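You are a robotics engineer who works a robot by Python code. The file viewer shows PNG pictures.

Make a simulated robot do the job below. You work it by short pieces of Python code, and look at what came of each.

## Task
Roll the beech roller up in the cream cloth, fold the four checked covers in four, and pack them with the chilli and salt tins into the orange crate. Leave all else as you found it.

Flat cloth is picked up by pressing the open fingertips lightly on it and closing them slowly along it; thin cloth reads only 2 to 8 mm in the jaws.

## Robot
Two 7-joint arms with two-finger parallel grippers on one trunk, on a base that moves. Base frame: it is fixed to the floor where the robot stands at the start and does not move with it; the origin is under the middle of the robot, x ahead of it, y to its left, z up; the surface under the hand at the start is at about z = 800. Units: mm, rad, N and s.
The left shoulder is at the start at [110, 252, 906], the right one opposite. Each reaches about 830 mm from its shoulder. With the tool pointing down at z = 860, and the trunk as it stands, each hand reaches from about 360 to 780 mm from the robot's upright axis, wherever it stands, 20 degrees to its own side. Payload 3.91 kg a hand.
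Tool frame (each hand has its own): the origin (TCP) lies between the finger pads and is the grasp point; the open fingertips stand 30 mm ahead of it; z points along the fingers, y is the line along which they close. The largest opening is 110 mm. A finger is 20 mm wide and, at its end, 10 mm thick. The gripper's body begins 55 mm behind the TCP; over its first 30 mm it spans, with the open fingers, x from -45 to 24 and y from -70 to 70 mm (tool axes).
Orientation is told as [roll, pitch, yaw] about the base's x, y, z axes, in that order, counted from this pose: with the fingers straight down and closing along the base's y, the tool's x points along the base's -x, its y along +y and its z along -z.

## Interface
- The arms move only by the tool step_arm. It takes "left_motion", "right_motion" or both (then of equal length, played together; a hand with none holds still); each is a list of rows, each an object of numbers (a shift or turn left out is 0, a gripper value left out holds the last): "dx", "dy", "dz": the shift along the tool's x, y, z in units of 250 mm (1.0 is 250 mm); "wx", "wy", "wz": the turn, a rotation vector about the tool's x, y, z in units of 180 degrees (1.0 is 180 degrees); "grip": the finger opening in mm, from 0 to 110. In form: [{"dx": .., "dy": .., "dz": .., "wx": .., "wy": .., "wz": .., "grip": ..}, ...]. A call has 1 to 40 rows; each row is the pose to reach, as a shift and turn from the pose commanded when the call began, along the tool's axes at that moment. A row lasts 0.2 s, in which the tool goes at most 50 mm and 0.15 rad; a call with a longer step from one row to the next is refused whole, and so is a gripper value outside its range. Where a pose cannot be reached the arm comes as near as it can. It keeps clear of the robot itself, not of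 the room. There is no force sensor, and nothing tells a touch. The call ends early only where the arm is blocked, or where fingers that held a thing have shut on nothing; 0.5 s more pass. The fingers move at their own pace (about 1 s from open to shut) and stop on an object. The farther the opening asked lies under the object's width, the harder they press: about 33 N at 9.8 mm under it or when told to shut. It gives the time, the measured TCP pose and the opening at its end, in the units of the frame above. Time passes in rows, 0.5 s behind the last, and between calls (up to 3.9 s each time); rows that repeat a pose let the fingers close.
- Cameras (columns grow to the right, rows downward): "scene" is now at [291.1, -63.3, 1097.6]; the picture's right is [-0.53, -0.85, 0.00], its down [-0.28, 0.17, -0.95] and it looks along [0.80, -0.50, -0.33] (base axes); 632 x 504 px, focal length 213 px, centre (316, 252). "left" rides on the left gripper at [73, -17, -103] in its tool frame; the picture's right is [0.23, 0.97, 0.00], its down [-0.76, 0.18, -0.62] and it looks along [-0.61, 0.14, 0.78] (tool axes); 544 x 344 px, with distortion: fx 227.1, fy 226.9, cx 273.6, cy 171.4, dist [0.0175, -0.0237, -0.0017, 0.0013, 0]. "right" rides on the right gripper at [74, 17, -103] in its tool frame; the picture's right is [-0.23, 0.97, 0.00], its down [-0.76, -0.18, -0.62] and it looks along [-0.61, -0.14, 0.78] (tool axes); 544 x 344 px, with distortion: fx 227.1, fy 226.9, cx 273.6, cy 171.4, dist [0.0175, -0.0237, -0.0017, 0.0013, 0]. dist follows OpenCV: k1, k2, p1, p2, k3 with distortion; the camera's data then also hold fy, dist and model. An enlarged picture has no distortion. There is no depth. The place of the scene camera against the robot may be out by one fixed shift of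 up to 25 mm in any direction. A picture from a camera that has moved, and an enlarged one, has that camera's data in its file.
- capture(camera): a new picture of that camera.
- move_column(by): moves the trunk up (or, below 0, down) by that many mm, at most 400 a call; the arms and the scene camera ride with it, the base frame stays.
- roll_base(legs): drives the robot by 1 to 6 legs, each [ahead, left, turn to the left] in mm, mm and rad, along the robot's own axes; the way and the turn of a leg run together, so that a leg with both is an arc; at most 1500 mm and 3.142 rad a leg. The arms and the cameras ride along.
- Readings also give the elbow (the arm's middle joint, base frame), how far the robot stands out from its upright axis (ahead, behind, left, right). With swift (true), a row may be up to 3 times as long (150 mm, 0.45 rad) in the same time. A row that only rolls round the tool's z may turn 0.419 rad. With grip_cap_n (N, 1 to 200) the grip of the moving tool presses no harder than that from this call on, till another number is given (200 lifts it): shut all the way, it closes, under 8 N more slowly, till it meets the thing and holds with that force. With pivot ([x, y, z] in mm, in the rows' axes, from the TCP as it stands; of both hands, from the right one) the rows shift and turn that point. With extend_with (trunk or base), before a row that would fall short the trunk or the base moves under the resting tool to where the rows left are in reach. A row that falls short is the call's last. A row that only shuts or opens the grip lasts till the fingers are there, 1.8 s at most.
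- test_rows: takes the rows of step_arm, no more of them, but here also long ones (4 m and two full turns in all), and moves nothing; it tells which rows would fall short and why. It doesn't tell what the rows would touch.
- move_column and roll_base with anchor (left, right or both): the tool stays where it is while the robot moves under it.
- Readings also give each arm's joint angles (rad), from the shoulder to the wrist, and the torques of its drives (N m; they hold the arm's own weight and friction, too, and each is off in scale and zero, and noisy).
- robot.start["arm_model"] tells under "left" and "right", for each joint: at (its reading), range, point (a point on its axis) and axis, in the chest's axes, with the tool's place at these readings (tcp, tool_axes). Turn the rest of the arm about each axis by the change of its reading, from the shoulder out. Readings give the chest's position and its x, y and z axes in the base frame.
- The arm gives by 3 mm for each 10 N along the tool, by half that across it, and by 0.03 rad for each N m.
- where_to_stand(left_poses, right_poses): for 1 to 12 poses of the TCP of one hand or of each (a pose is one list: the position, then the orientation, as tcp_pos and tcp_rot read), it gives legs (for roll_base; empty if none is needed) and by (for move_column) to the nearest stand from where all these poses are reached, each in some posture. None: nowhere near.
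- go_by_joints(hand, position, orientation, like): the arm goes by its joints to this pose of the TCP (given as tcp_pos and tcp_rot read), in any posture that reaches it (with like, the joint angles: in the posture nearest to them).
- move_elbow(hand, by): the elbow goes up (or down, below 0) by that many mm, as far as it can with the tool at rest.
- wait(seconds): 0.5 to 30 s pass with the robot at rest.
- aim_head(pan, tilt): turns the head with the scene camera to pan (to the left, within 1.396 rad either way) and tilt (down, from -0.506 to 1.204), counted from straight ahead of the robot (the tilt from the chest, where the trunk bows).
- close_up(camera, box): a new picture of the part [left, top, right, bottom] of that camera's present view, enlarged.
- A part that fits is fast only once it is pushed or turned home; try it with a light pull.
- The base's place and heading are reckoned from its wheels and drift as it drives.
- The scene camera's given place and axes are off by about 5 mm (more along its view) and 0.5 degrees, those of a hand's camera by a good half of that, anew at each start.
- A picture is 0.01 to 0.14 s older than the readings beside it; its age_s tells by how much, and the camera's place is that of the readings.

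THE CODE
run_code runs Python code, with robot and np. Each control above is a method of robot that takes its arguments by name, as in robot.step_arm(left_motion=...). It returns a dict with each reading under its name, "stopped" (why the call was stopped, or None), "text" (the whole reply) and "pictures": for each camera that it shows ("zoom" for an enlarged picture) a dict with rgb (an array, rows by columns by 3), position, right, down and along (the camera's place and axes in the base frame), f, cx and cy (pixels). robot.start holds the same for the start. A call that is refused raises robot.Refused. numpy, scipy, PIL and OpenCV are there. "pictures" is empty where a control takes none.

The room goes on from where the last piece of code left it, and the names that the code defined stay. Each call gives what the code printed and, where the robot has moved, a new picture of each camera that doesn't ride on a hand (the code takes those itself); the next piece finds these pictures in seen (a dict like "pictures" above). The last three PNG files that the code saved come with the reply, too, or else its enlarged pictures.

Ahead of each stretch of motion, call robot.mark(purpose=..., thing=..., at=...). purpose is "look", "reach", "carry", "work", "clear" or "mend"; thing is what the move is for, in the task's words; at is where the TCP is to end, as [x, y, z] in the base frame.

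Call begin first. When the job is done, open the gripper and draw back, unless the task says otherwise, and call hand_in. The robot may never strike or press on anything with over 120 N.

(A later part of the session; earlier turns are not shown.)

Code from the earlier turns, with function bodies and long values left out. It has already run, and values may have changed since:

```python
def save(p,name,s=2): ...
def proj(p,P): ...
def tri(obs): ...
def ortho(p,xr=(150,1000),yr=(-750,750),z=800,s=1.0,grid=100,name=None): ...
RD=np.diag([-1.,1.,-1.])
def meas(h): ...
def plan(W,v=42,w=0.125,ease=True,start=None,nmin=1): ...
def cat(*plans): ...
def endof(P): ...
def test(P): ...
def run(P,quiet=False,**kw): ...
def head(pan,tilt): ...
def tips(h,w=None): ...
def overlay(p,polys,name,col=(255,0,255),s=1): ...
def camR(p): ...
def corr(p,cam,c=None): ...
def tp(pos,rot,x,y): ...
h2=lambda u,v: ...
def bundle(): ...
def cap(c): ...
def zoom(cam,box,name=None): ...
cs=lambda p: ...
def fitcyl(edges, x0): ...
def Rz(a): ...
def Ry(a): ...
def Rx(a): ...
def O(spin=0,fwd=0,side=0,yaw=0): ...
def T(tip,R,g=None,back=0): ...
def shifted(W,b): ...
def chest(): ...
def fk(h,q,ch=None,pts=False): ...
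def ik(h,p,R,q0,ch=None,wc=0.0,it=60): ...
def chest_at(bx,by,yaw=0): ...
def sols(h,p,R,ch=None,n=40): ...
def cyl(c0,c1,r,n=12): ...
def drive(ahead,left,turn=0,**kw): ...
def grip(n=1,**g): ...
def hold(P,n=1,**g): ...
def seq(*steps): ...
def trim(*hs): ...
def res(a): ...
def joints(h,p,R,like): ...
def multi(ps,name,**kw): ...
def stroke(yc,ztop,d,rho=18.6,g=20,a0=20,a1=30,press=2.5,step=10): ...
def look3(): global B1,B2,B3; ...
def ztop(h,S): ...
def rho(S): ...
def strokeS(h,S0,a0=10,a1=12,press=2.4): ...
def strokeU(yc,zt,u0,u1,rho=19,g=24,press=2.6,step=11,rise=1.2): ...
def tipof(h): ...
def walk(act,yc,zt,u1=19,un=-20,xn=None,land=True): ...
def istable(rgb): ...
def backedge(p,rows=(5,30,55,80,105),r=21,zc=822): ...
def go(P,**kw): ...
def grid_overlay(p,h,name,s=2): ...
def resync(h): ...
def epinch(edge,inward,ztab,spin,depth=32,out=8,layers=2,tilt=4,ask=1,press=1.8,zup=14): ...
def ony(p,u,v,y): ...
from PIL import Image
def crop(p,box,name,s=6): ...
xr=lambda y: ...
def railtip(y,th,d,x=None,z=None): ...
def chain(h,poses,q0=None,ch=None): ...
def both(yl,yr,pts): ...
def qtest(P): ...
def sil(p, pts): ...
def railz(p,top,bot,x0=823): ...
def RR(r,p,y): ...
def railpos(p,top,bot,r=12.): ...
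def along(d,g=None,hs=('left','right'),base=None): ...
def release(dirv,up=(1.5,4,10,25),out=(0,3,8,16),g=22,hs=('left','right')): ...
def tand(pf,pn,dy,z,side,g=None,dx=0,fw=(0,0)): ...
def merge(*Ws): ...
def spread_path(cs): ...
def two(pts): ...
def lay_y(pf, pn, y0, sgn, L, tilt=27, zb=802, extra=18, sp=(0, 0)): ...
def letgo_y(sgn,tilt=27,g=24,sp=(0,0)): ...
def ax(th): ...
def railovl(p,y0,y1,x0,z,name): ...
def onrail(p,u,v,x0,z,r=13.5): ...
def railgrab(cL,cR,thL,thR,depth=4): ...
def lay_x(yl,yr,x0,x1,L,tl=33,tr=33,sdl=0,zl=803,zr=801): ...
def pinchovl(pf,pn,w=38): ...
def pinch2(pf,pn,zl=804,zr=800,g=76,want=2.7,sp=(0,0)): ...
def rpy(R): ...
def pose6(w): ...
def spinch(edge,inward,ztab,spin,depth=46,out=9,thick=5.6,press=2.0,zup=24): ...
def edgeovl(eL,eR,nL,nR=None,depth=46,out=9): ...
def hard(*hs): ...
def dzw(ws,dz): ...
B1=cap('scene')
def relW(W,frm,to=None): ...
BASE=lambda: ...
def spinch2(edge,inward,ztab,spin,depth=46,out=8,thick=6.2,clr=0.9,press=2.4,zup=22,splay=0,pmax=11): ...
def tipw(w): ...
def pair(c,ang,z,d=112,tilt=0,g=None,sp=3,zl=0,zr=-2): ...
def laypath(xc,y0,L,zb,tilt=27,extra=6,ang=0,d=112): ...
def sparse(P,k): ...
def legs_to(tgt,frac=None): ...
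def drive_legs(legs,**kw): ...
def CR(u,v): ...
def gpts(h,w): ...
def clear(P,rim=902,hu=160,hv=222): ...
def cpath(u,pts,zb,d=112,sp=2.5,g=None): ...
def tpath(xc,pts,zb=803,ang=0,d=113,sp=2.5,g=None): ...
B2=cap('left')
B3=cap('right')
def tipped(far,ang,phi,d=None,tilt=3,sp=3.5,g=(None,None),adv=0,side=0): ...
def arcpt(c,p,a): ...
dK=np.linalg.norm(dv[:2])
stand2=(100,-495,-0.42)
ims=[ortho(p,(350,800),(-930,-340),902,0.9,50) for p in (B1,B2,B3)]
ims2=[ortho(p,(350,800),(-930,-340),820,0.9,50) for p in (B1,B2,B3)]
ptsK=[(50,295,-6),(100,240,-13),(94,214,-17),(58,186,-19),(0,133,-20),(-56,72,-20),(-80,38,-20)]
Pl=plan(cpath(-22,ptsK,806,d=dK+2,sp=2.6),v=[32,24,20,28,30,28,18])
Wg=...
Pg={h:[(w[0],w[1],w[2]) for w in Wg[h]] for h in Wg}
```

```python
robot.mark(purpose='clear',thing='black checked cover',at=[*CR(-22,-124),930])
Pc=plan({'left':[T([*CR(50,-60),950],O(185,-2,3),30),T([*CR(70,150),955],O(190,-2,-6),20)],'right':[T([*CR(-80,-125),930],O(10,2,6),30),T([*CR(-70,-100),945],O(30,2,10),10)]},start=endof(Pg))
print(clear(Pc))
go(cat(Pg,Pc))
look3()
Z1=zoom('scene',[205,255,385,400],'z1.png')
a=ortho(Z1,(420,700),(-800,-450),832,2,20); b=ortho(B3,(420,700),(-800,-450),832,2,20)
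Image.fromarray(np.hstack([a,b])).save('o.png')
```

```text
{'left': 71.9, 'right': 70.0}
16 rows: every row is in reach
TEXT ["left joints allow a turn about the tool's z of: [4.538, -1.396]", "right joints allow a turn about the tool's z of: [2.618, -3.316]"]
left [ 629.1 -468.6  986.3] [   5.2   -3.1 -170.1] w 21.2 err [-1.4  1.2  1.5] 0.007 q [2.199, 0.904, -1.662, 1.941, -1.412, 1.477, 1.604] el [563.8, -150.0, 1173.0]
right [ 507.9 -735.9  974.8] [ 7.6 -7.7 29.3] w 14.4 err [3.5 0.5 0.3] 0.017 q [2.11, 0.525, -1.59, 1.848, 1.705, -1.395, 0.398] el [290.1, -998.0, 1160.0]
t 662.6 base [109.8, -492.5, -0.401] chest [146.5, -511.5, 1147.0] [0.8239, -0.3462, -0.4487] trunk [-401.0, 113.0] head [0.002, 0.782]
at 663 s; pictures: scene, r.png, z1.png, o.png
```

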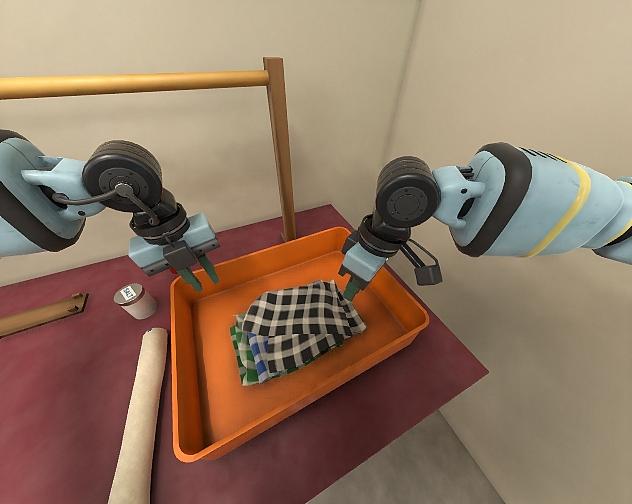

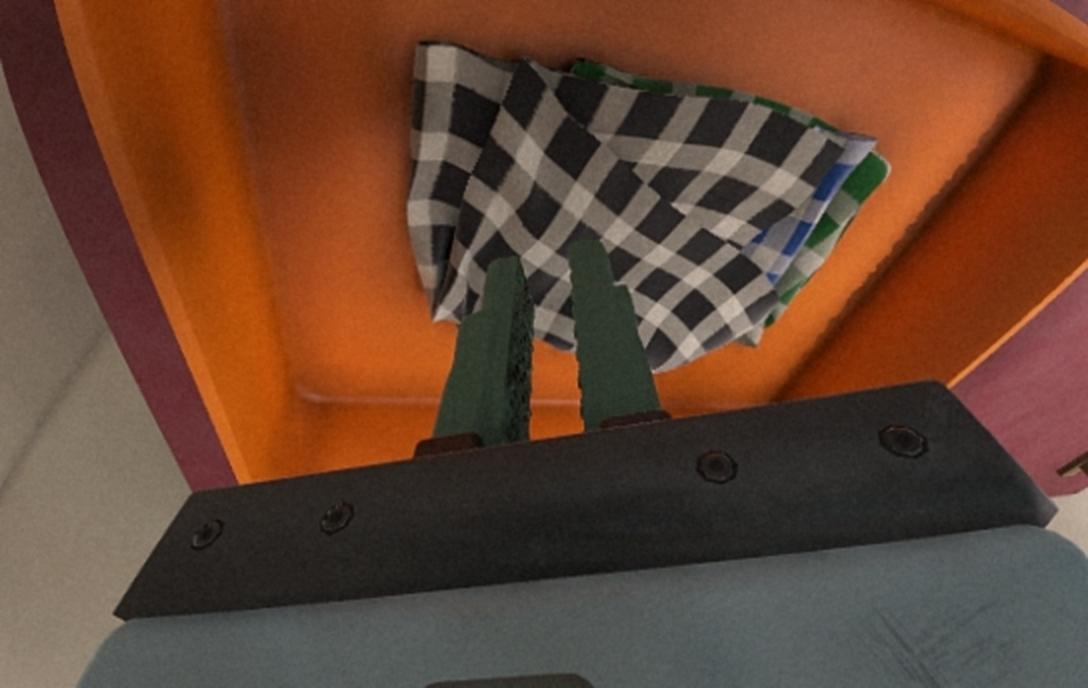

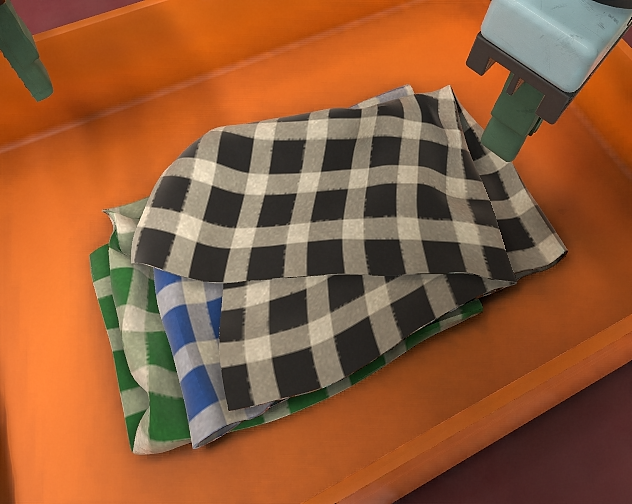

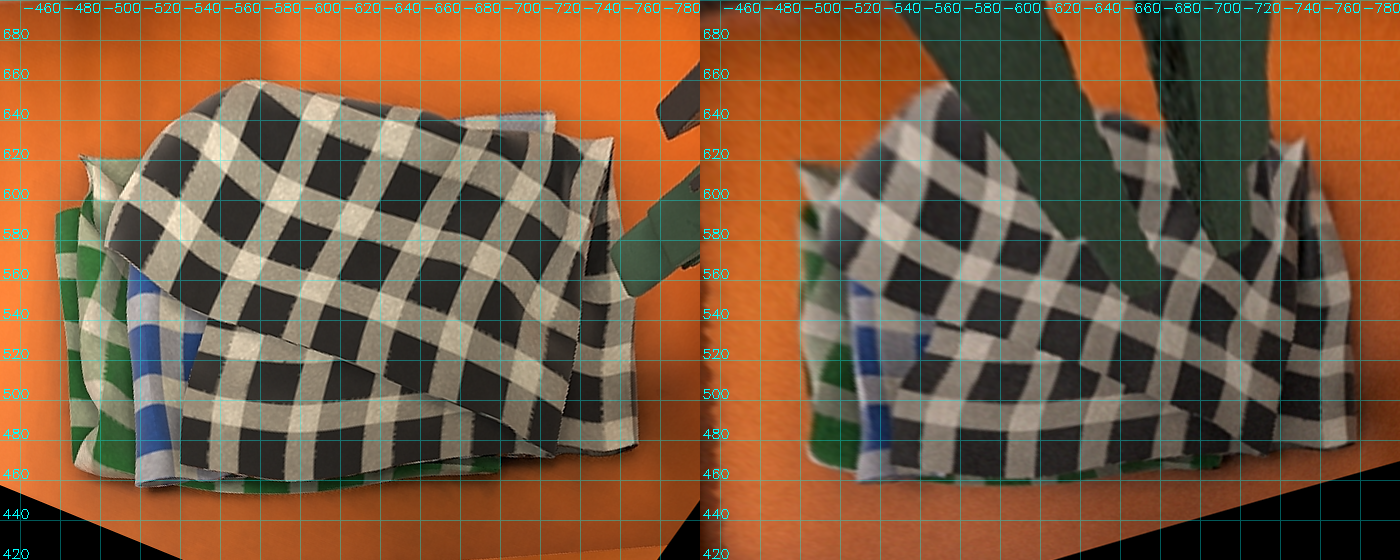

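```python
save(B2,'l.png')
pts=np.array([[540,-470,835],[660,-470,835],[660,-590,850],[540,-590,835]]); uv=proj(B2,pts); print(uv)
Z2=zoom('left',[int(uv[:,0].min()),int(max(0,uv[:,1].min())),int(uv[:,0].max()),int(uv[:,1].max())],'z2.png')
Z1=zoom('scene',[225,285,295,355],'z1.png')
```

```text
[[237.9 135.8]
 [275.2  35.8]
 [379.1  87.1]
 [318.5 159.8]]
at 663 s; pictures: l.png, z2.png, z1.png
```

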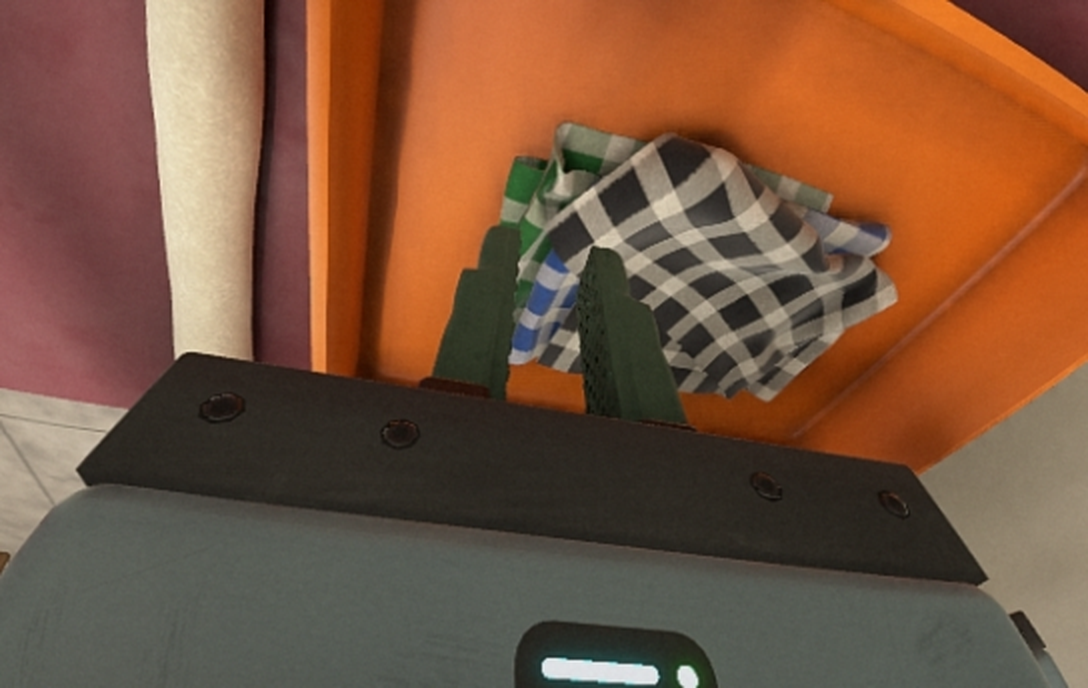

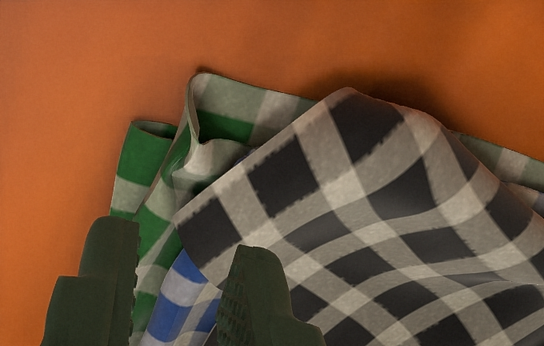

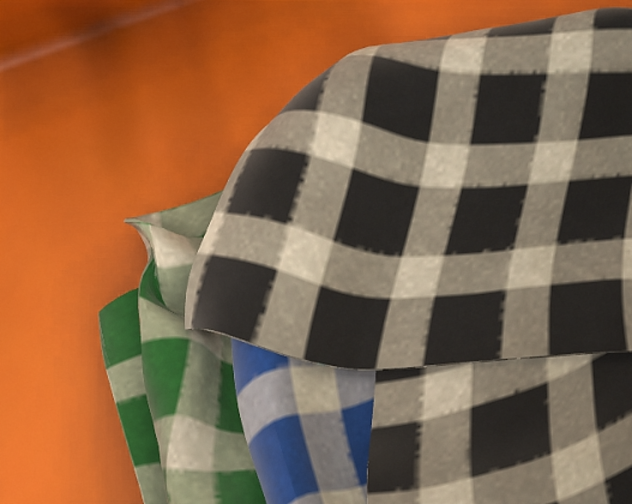

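```python
print('corner',tri([(Z1,187,328),(Z2,173,219)]))
print('spine end',tri([(Z1,365,48),(Z2,348,88)]))
print('open edge 1st check end',tri([(Z1,207,253),(Z2,216,197)]))
print('open edge 2nd check',tri([(Z1,226,207),(Z2,245,176)]),tri([(Z1,247,150),(Z2,286,147)]))
print('green ridge corner',tri([(Z1,125,219),(Z2,198,73)]))
print('blue near fold corner',tri([(B2,510/2,362/2),(B3,877/2,138/2)]))
print('L2 corner',tri([(B1,272,374.5),(B3,842/2,137/2)]))
print('bottom pair fold hem end',tri([(B1,366.5,328.5),(B3,418/2,42/2)]))
print('spine corner',tri([(B2,897/2,296/2),(B3,434/2,321/2)]))
```

```text
corner (array([ 579.9, -501.8,  826.4]), [0.1, 0.1])
spine end (array([ 660.2, -564.3,  817.4]), [16.1, 16.1])
open edge 1st check end (array([ 599. , -512.8,  833.6]), [0.0, 0.0])
open edge 2nd check (array([ 612.4, -520.5,  834.4]), [0.8, 0.8]) (array([ 629.9, -530.4,  835.9]), [1.3, 1.3])
green ridge corner (array([ 635.6, -488. ,  813.5]), [2.0, 2.0])
blue near fold corner (array([ 459.5, -521.7,  824.3]), [0.8, 0.8])
L2 corner (array([ 465.4, -543.2,  824.3]), [1.3, 1.3])
bottom pair fold hem end (array([ 484.9, -777.3,  803.4]), [0.6, 0.6])
spine corner (array([ 624.5, -752.1,  840.9]), [1.0, 1.0])
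at 663 s; pictures: none, as the robot has not moved
```

```python
trim()
robot.mark(purpose='mend',thing='black checked cover',at=[536,-620,856])
RL=Rz(45)@Ry(6)@Rz(180)@RD
W={'left':[T([626,-490,860],RL,1),T([624,-494,822],RL,1),T([624,-494,810.0],RL,1)],
   'right':[T([532,-628,880],O(-15),80),T([537,-620,842],O(-21),80),T([537,-620,827],O(-21),80)]}
P=plan(W,v=[36,20,5]); print(clear(P))
go(P)
look3()
```

```text
{'left': 17.9, 'right': 62.5}
13 rows: every row is in reach
TEXT ["left joints allow a turn about the tool's z of: [5.236, -0.698]", "right joints allow a turn about the tool's z of: [1.571, -4.363]"]
left [ 626.  -491.3  841. ] [  -0.3   -5.8 -135.1] w 0.0 err [-0.2  0.5  1.2] 0.007 q [1.979, 0.784, -1.817, 1.827, -1.6, 1.246, 2.22] el [578.9, -188.1, 1113.9]
right [ 539.3 -619.4  858.7] [  0.7  -1.  -21. ] w 81.0 err [2.3 0.6 1.7] 0.021 q [2.014, 0.066, -1.808, 1.569, 1.531, -1.319, 1.478] el [376.0, -873.8, 1121.8]
t 665.4 base [109.8, -492.5, -0.401] chest [146.4, -511.7, 1145.7] [0.8231, -0.3459, -0.4503] trunk [-401.0, 113.0] head [0.002, 0.782]
at 665 s; pictures: scene, l.png, r.png
```

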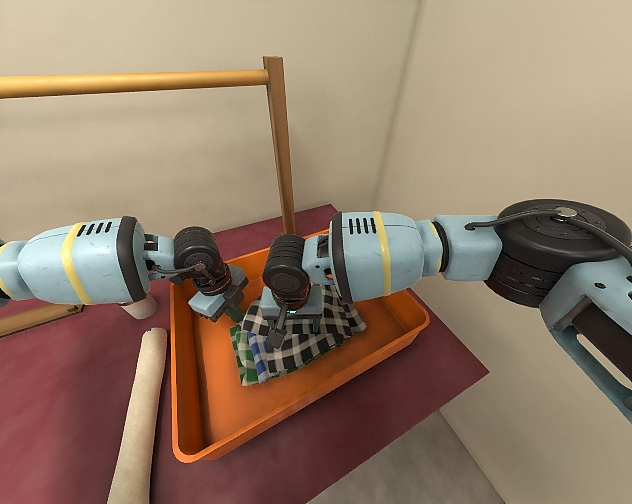

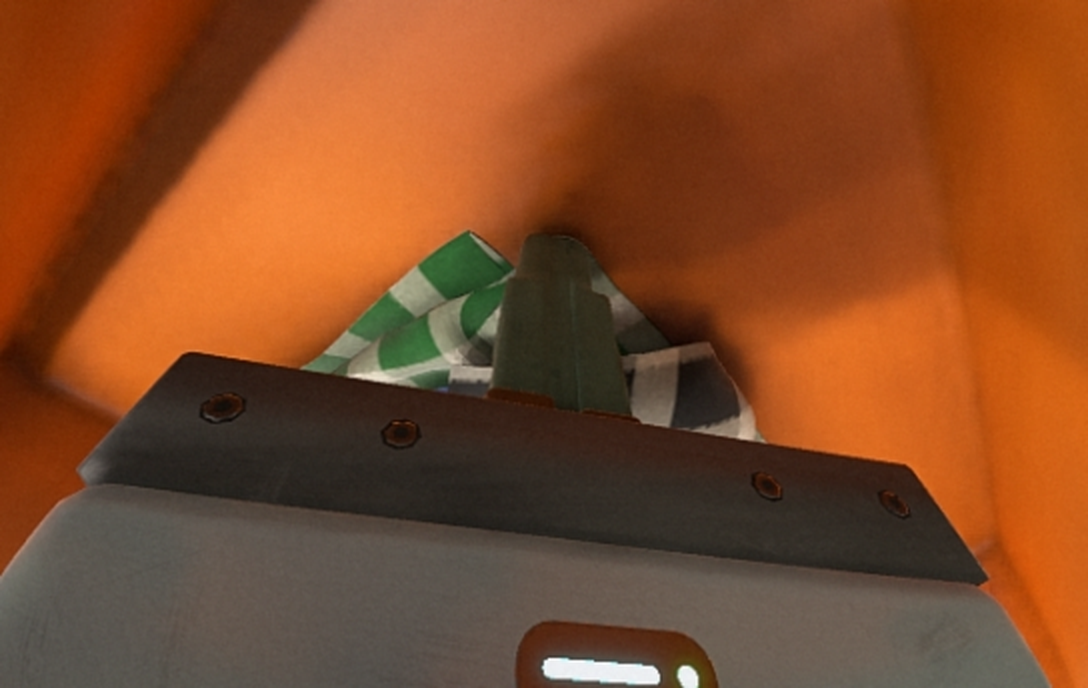

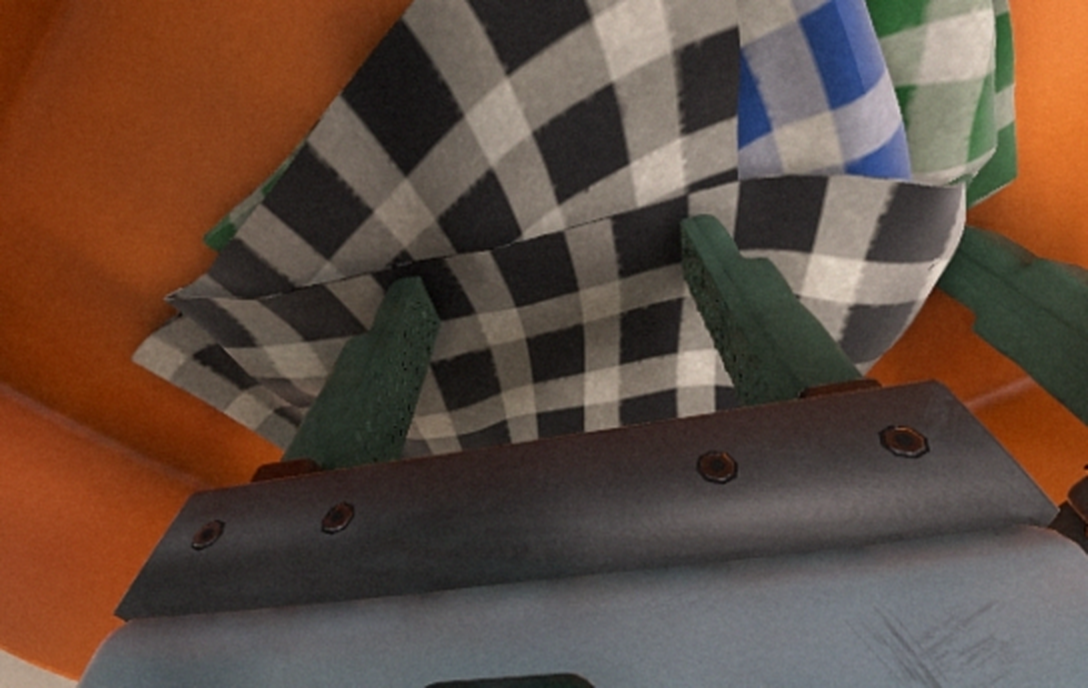

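```python
z0=meas('right')[0][2]
run(plan({'left':[T([624,-494,808.3],RL,1)],'right':[T([537,-620,824.5],O(-21),80)]},v=3))
print(z0,meas('right')[0][2])
```

```text
TEXT ["left joints allow a turn about the tool's z of: [5.236, -0.698]", "right joints allow a turn about the tool's z of: [1.571, -4.363]"]
left [ 625.9 -491.4  840.7] [  -0.3   -5.9 -135.1] w 0.0 err [-0.3  0.4  2.6] 0.006 q [1.977, 0.784, -1.815, 1.826, -1.6, 1.244, 2.22] el [578.9, -188.1, 1113.9]
right [ 538.8 -619.3  855.8] [  0.7  -0.9 -21. ] w 81.0 err [1.8 0.7 1.3] 0.020 q [2.009, 0.066, -1.81, 1.567, 1.527, -1.316, 1.48] el [375.9, -873.9, 1120.0]
t 666.0 base [109.8, -492.4, -0.401] chest [146.2, -511.6, 1145.7] [0.8232, -0.3459, -0.4502] trunk [-401.0, 113.0] head [0.002, 0.782]
858.7 855.8
at 666 s; pictures: scene
```

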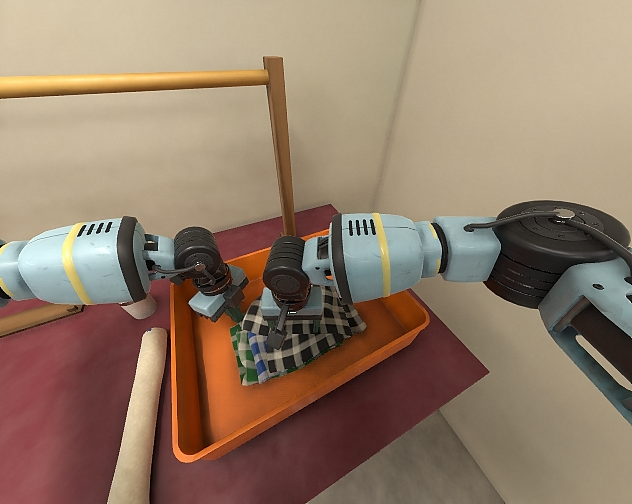

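```python
run(plan({'right':[T([537,-620,821.0],O(-21),80)]},v=3))
B3=cap('right'); save(B3,'r.png')
```

```text
TEXT ["right joints allow a turn about the tool's z of: [1.571, -4.363]"]
left [ 626.  -491.5  840.7] [  -0.3   -5.9 -135.1] w 0.0 err [-0.2  0.3  2.6] 0.006 q [1.977, 0.782, -1.815, 1.826, -1.6, 1.246, 2.22] el [578.9, -188.1, 1113.9]
right [ 539.1 -619.2  852.3] [  0.7  -0.9 -21. ] w 78.0 err [2.1 0.8 1.3] 0.020 q [2.002, 0.065, -1.813, 1.562, 1.52, -1.312, 1.478] el [376.0, -873.1, 1117.9]
t 667.1 base [109.8, -492.5, -0.401] chest [146.3, -511.7, 1145.7] [0.8232, -0.3459, -0.4503] trunk [-401.0, 113.0] head [0.002, 0.782]
at 667 s; pictures: scene, r.png
```

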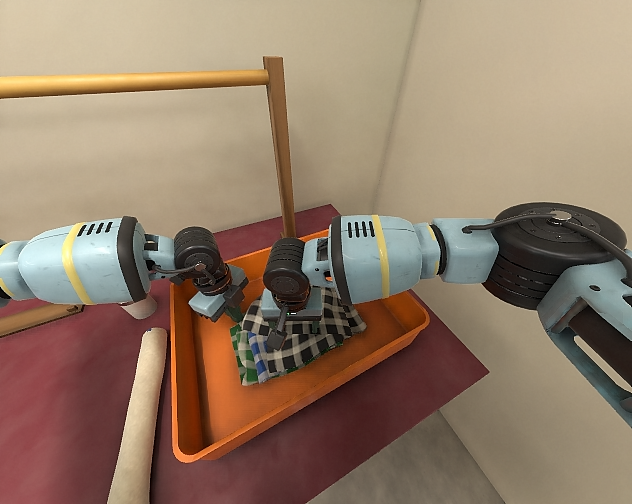

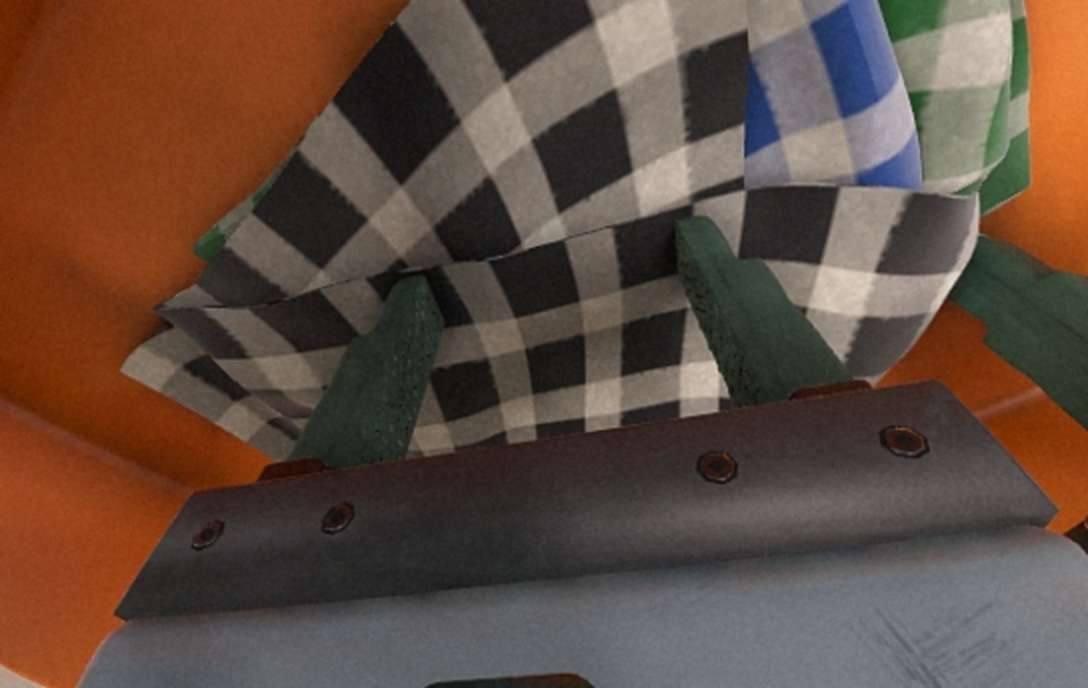

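```python
PV=(628,-752)
def slidepose(a,z): return T([*arcpt(PV,(537,-620),a),z],O(-21+a),78)
run(plan({'right':[slidepose(0,819.5),slidepose(4.5,819.5),slidepose(9,819.5)]},v=[2,6,6]))
B3=cap('right'); save(B3,'r.png')
Z1=zoom('scene',[205,255,385,400],'z1.png')
```

```text
TEXT ["right joints allow a turn about the tool's z of: [1.571, -4.363]"]
left [ 626.  -491.5  840.7] [  -0.3   -5.9 -135.1] w 0.0 err [-0.2  0.3  2.6] 0.006 q [1.977, 0.782, -1.815, 1.826, -1.6, 1.244, 2.22] el [578.9, -188.1, 1113.9]
right [ 519.4 -635.1  851.3] [  0.6  -1.3 -12.3] w 78.0 err [1.9 0.8 1.8] 0.026 q [2.009, 0.136, -1.824, 1.672, 1.494, -1.304, 1.368] el [367.0, -895.0, 1119.0]
t 668.6 base [109.8, -492.4, -0.401] chest [146.3, -511.6, 1145.7] [0.8232, -0.3459, -0.4503] trunk [-401.0, 113.0] head [0.002, 0.782]
at 669 s; pictures: scene, r.png, z1.png
```

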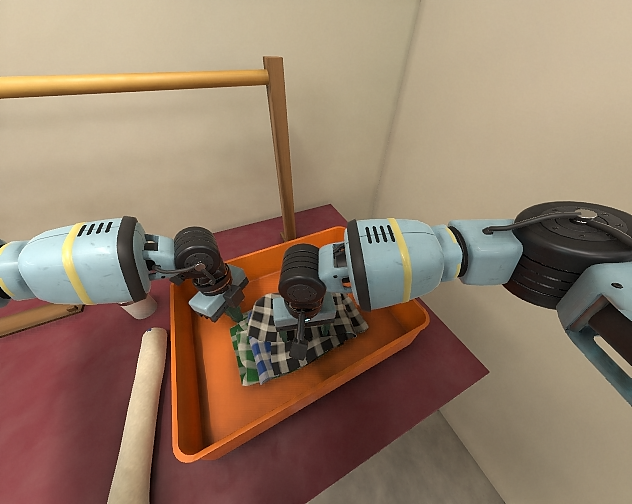

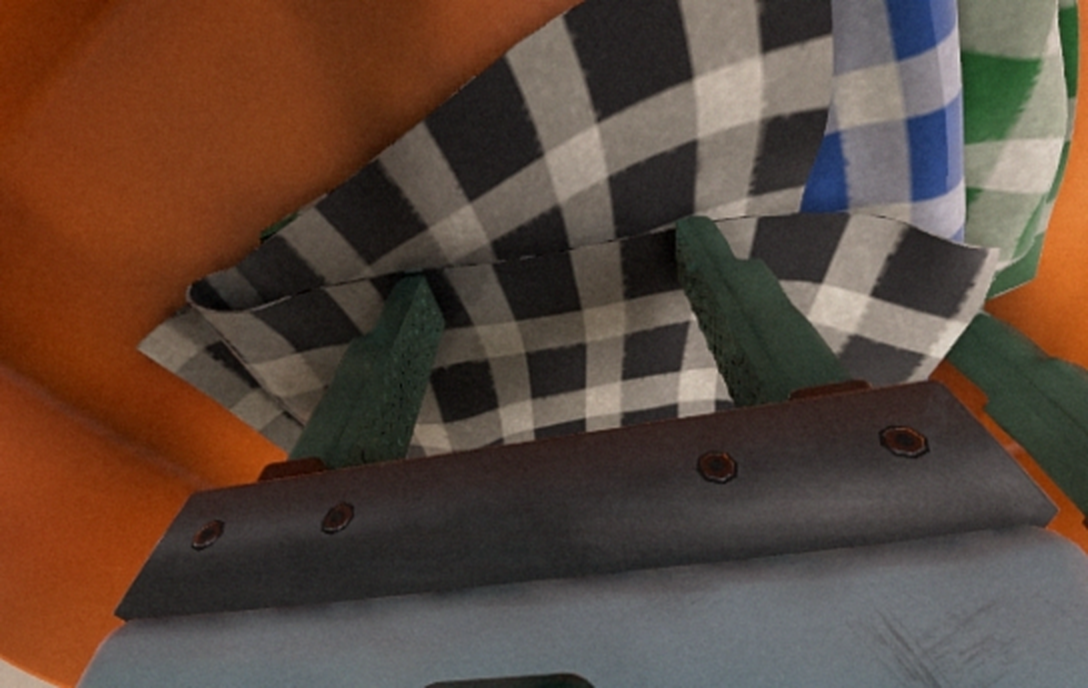

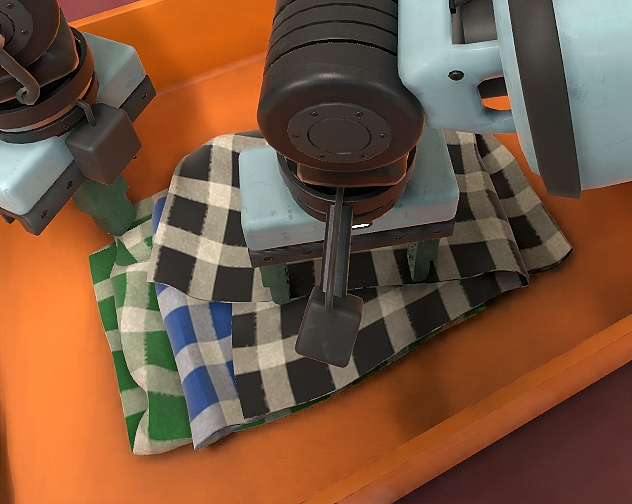

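```python
run(plan({'right':[slidepose(10,821.2),slidepose(16,821.4),slidepose(22,821.2)]},v=[3,7,7]))
B3=cap('right'); save(B3,'r.png')
Z1=zoom('scene',[205,255,385,400],'z1.png')
ortho(Z1,(420,700),(-800,-450),828,2.4,20,'o.png');
```

```text
TEXT ["right joints allow a turn about the tool's z of: [2.094, -4.014]"]
left [ 626.  -491.5  840.7] [  -0.3   -5.9 -135.1] w 0.0 err [-0.2  0.3  2.6] 0.006 q [1.972, 0.78, -1.817, 1.822, -1.602, 1.243, 2.218] el [579.0, -187.9, 1114.9]
right [ 496.1 -662.7  852. ] [ 0.5 -1.3  0.6] w 78.0 err [1.9 1.  0.8] 0.026 q [2.026, 0.237, -1.85, 1.796, 1.48, -1.283, 1.168] el [350.0, -925.1, 1126.9]
t 670.5 base [109.8, -492.5, -0.401] chest [146.1, -511.6, 1147.2] [0.8241, -0.3463, -0.4482] trunk [-401.0, 113.0] head [0.002, 0.782]
at 671 s; pictures: scene, r.png, z1.png, o.png
```

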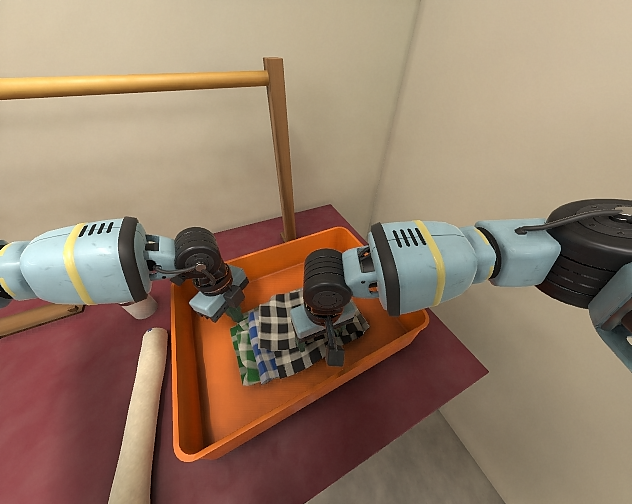

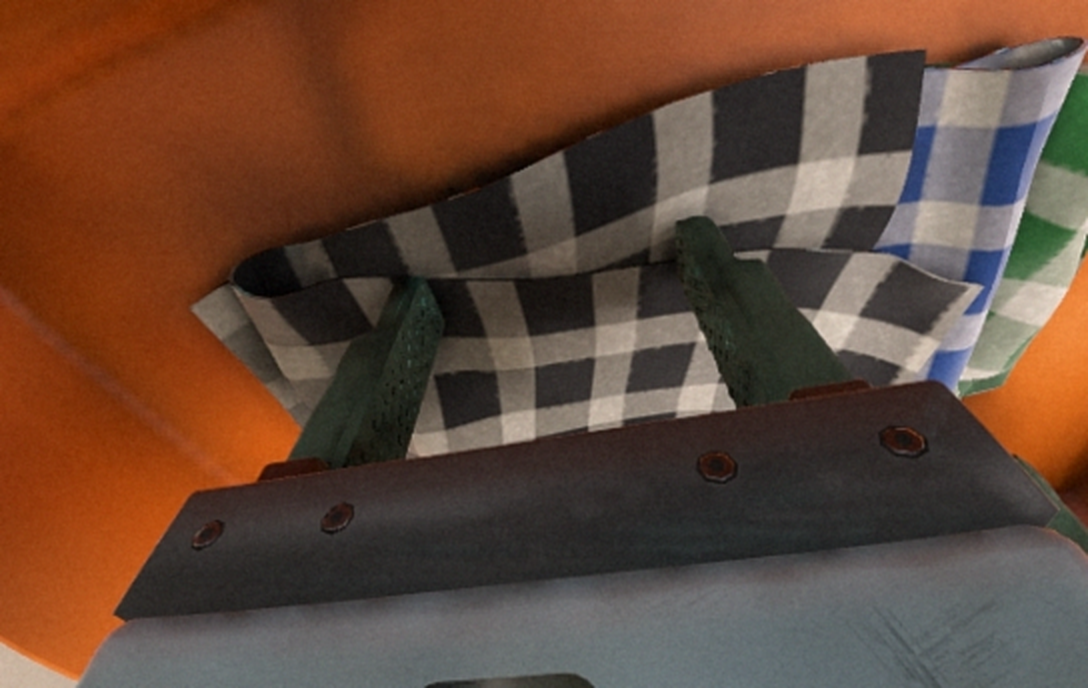

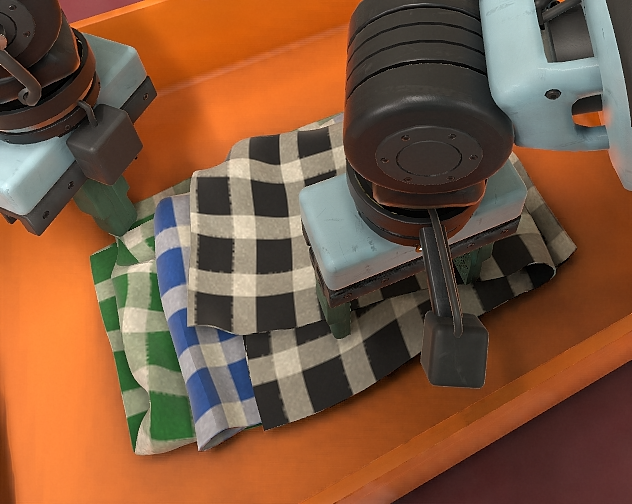

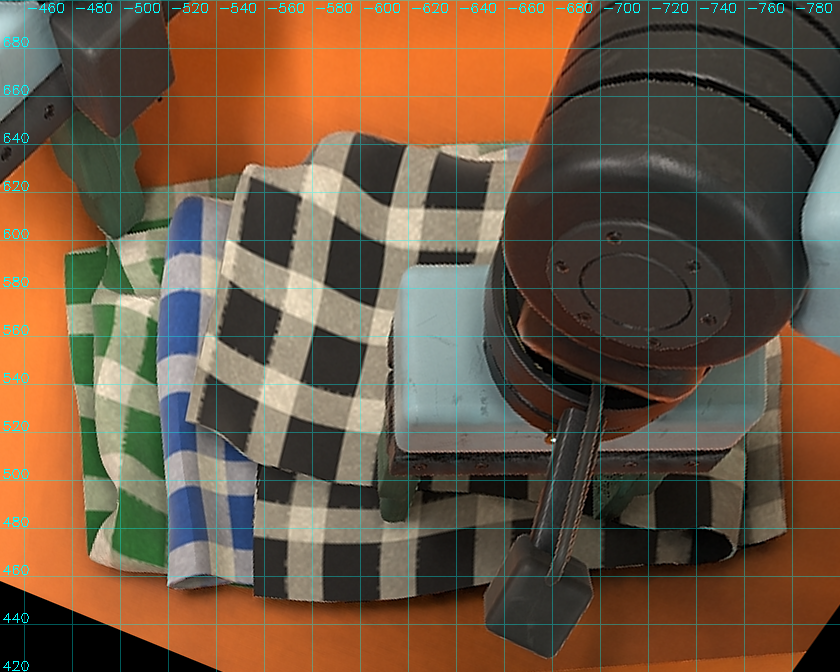

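```python
W={'right':[T([494,-663,842],O(1),70),T([515,-600,846],O(-8),16),T([526,-574,836],O(-15),1),T([526,-574,820.3],O(-15),1)]}
go(plan(W,v=[14,30,16,6]))
run(plan({'right':[T([500,-586,820.3],O(-7),1),T([474,-596,820.3],O(2),1)]},v=7))
B3=cap('right'); save(B3,'r.png')
Z1=zoom('scene',[205,255,385,400],'z1.png')
ortho(B3,(400,660),(-720,-480),826,2.8,20,'o.png');
```

```text
10 rows: every row is in reach
TEXT ["right joints allow a turn about the tool's z of: [1.571, -4.363]"]
left [ 626.  -491.6  840.7] [  -0.3   -5.9 -135.1] w 0.0 err [-0.2  0.2  2.6] 0.006 q [1.976, 0.782, -1.817, 1.824, -1.602, 1.243, 2.218] el [579.0, -188.1, 1113.9]
right [ 529.1 -573.5  851.4] [  0.8  -0.9 -15.2] w 0.0 err [3.1 0.5 1.1] 0.021 q [1.99, -0.038, -1.808, 1.538, 1.515, -1.318, 1.456] el [387.1, -841.0, 1115.0]
t 673.0 base [109.8, -492.5, -0.401] chest [146.2, -511.6, 1146.4] [0.8237, -0.3461, -0.4491] trunk [-401.0, 113.0] head [0.002, 0.782]
TEXT ["right joints allow a turn about the tool's z of: [1.745, -4.189]"]
left [ 626.1 -491.7  840.7] [  -0.2   -5.9 -135.1] w 0.0 err [-0.1  0.1  2.6] 0.004 q [1.99, 0.778, -1.836, 1.824, -1.593, 1.232, 2.22] el [580.0, -189.0, 1116.9]
right [ 476.9 -595.4  850.1] [ 0.3 -1.   1.9] w 0.0 err [ 2.9  0.6 -0.2] 0.019 q [2.023, 0.073, -1.852, 1.791, 1.477, -1.29, 1.304] el [375.0, -877.0, 1125.1]
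t 675.5 base [109.8, -492.5, -0.401] chest [146.2, -511.5, 1146.4] [0.8237, -0.3462, -0.4491] trunk [-401.0, 113.0] head [0.002, 0.782]
at 675 s; pictures: scene, r.png, z1.png, o.png
```

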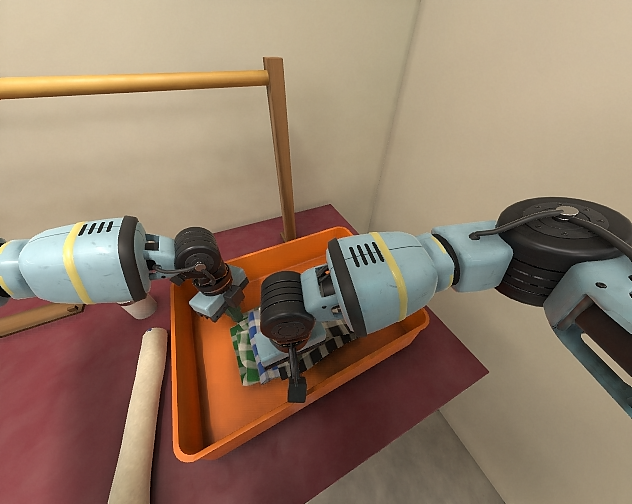

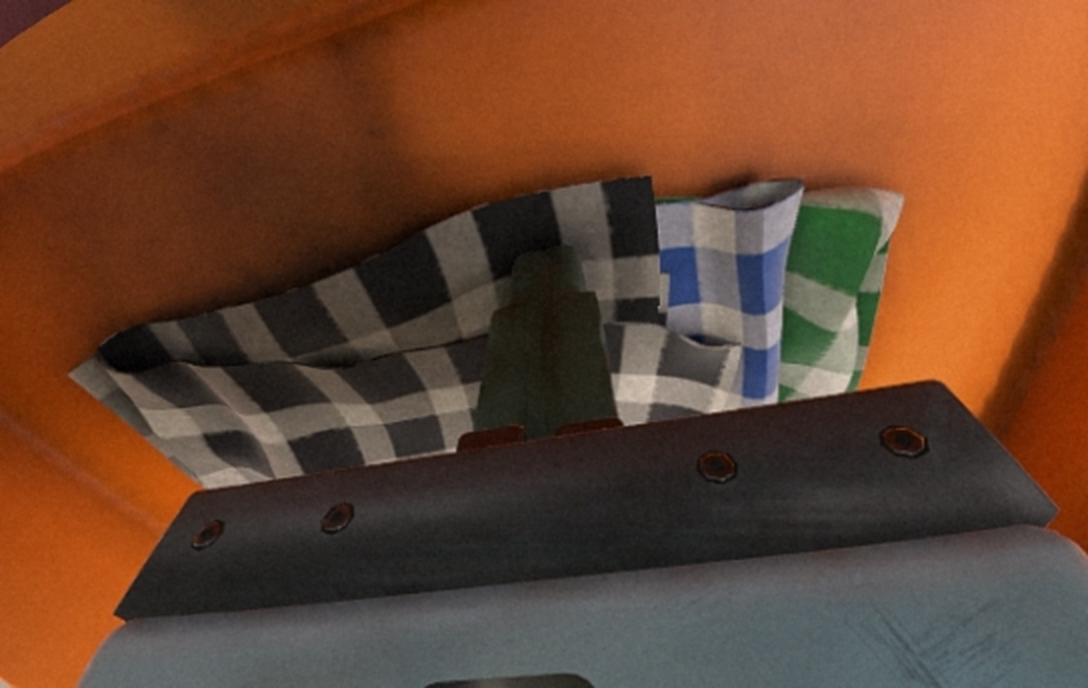

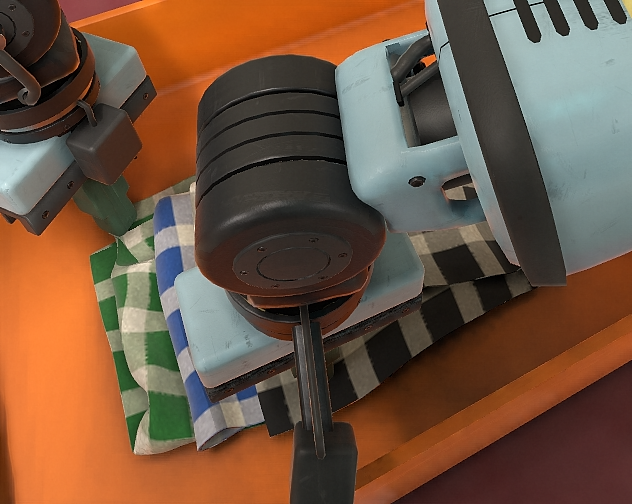

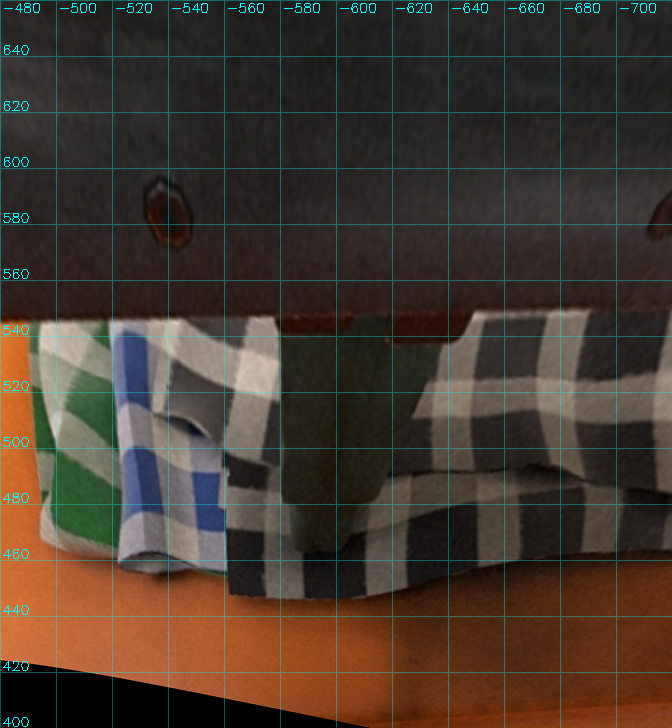

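```python
trim('right')
W={'right':[T([480,-594,838],O(0),1),T([512,-578,842],O(-8),1),T([518,-575,830],O(-10),1),T([518,-575,821.0],O(-10),1)]}
go(plan(W,v=[14,24,14,6]))
z1=meas('right')[0][2]
run(plan({'right':[T([518,-575,817.8],O(-10),1)]},v=3))
print(z1-meas('right')[0][2])
```

```text
7 rows: every row is in reach
TEXT ["right joints allow a turn about the tool's z of: [1.571, -4.363]"]
left [ 626.1 -491.7  840.7] [  -0.2   -5.9 -135.1] w 0.0 err [-0.1  0.1  2.6] 0.004 q [1.99, 0.778, -1.836, 1.824, -1.593, 1.232, 2.22] el [580.0, -189.0, 1116.9]
right [ 517.9 -574.7  852.1] [  0.3  -0.9 -10.2] w 0.0 err [-0.1  0.3  1.1] 0.017 q [1.995, -0.024, -1.813, 1.587, 1.51, -1.323, 1.405] el [384.9, -845.0, 1116.2]
t 677.4 base [109.8, -492.5, -0.401] chest [146.1, -511.6, 1146.4] [0.8237, -0.3461, -0.4491] trunk [-401.0, 113.0] head [0.002, 0.782]
TEXT ["right joints allow a turn about the tool's z of: [1.571, -4.363]"]
left [ 626.1 -491.8  840.7] [  -0.2   -5.9 -135.1] w 0.0 err [-0.1 -0.   2.6] 0.004 q [1.988, 0.778, -1.836, 1.824, -1.595, 1.23, 2.218] el [580.1, -188.9, 1118.0]
right [ 517.9 -574.8  849.7] [  0.3  -0.9 -10.2] w 0.0 err [-0.1  0.2  1.9] 0.017 q [2.0, -0.028, -1.827, 1.583, 1.517, -1.307, 1.403] el [385.9, -844.0, 1117.9]
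t 678.0 base [109.8, -492.5, -0.401] chest [146.0, -511.6, 1146.7] [0.8239, -0.3462, -0.4487] trunk [-401.0, 113.0] head [0.002, 0.782]
2.3999999999999773
at 678 s; pictures: scene
```

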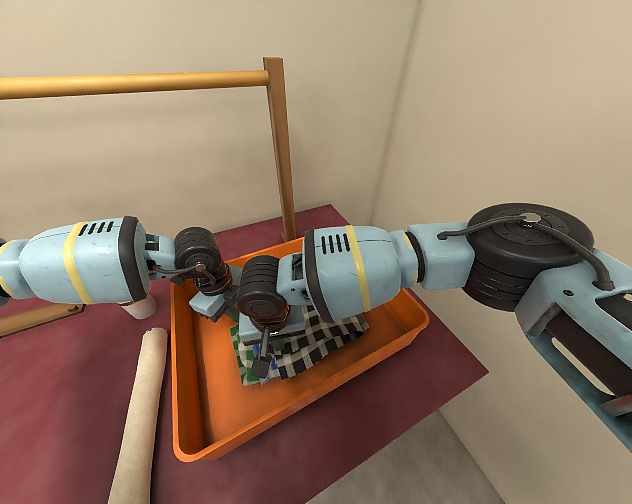

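```python
run(plan({'right':[T([498,-584,817.8],O(-3),1),T([478,-592,817.0],O(4),1)]},v=7))
B3=cap('right'); save(B3,'r.png')
Z1=zoom('scene',[205,255,385,400],'z1.png')
ortho(B3,(400,600),(-720,-480),824,3.2,20,'o.png');
```

```text
TEXT ["right joints allow a turn about the tool's z of: [1.745, -4.189]"]
left [ 626.1 -491.8  840.7] [  -0.2   -5.9 -135.1] w 0.0 err [-0.1 -0.   2.6] 0.004 q [1.988, 0.778, -1.836, 1.824, -1.593, 1.23, 2.218] el [580.1, -188.9, 1118.0]
right [ 478.1 -591.9  848.5] [ 0.2 -1.3  4. ] w 0.0 err [0.1 0.1 1.5] 0.023 q [2.012, 0.065, -1.848, 1.782, 1.466, -1.293, 1.271] el [376.0, -873.1, 1122.1]
t 680.1 base [109.8, -492.5, -0.401] chest [146.1, -511.6, 1146.7] [0.8239, -0.3462, -0.4487] trunk [-401.0, 113.0] head [0.002, 0.782]
at 680 s; pictures: scene, r.png, z1.png, o.png
```

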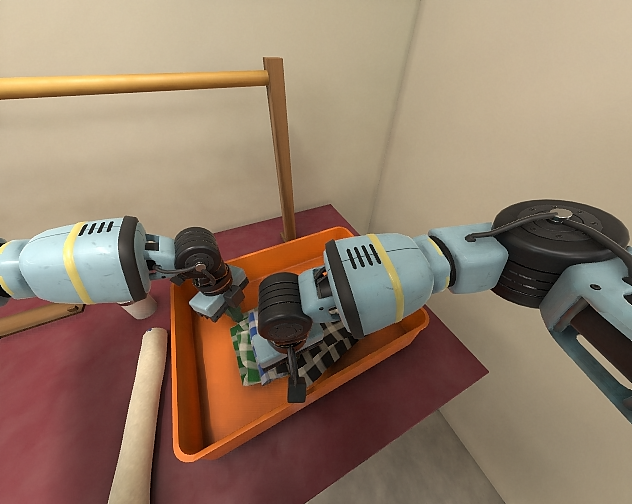

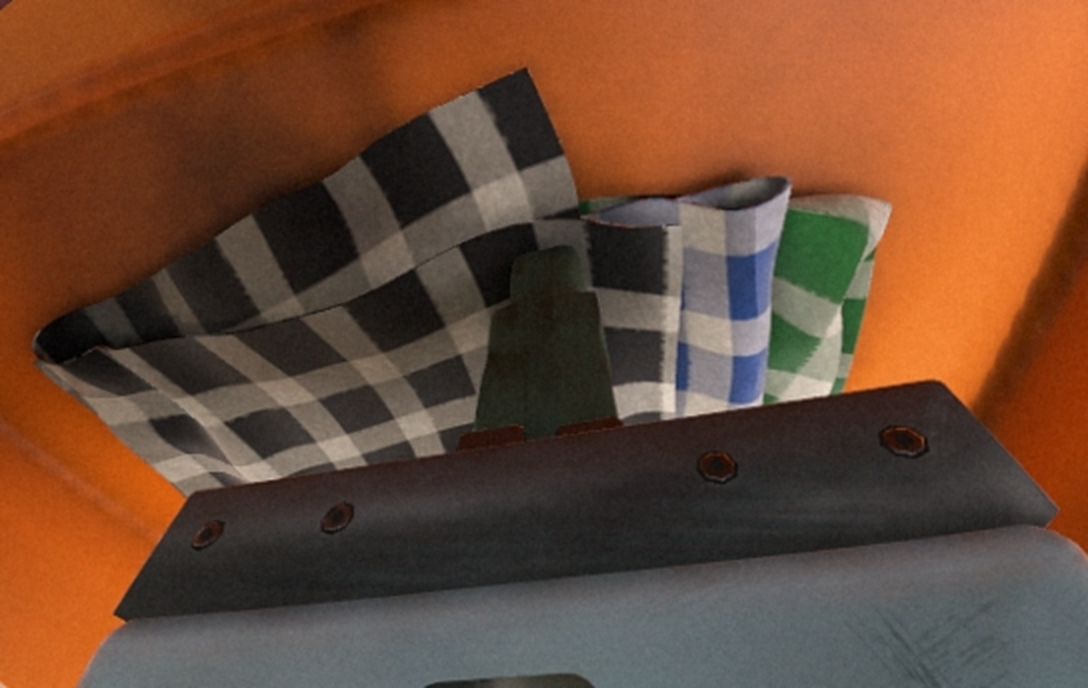

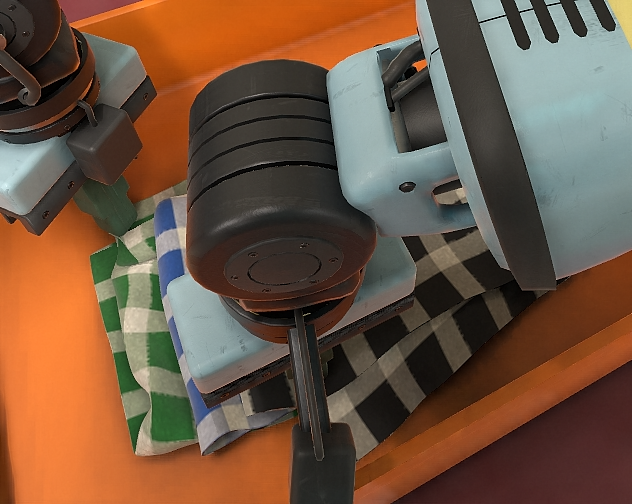

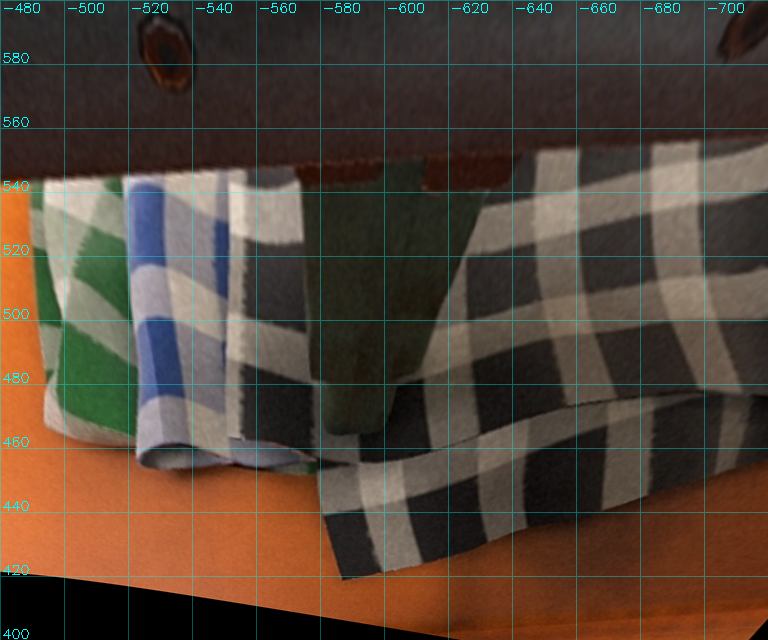

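```python
run(plan({'right':[T([478,-593,818.7],O(4),1),T([476,-622,818.4],O(6),1)]},v=[2,7]))
B3=cap('right'); save(B3,'r.png')
ortho(B3,(400,600),(-720,-480),822,3.2,20,'o.png');
```

```text
TEXT ["right joints allow a turn about the tool's z of: [1.745, -4.189]"]
left [ 626.1 -491.8  840.7] [  -0.2   -5.9 -135.1] w 0.0 err [-0.1 -0.   2.6] 0.004 q [1.988, 0.778, -1.836, 1.824, -1.595, 1.23, 2.218] el [580.1, -188.9, 1118.0]
right [ 475.5 -621.9  848.9] [ 0.3 -1.4  5.6] w 0.0 err [-0.5  0.1  0.5] 0.025 q [2.033, 0.148, -1.868, 1.836, 1.464, -1.271, 1.211] el [364.9, -899.1, 1128.0]
t 682.0 base [109.8, -492.4, -0.401] chest [146.0, -511.4, 1146.9] [0.824, -0.3463, -0.4484] trunk [-401.0, 113.0] head [0.002, 0.782]
at 682 s; pictures: scene, r.png, o.png
```

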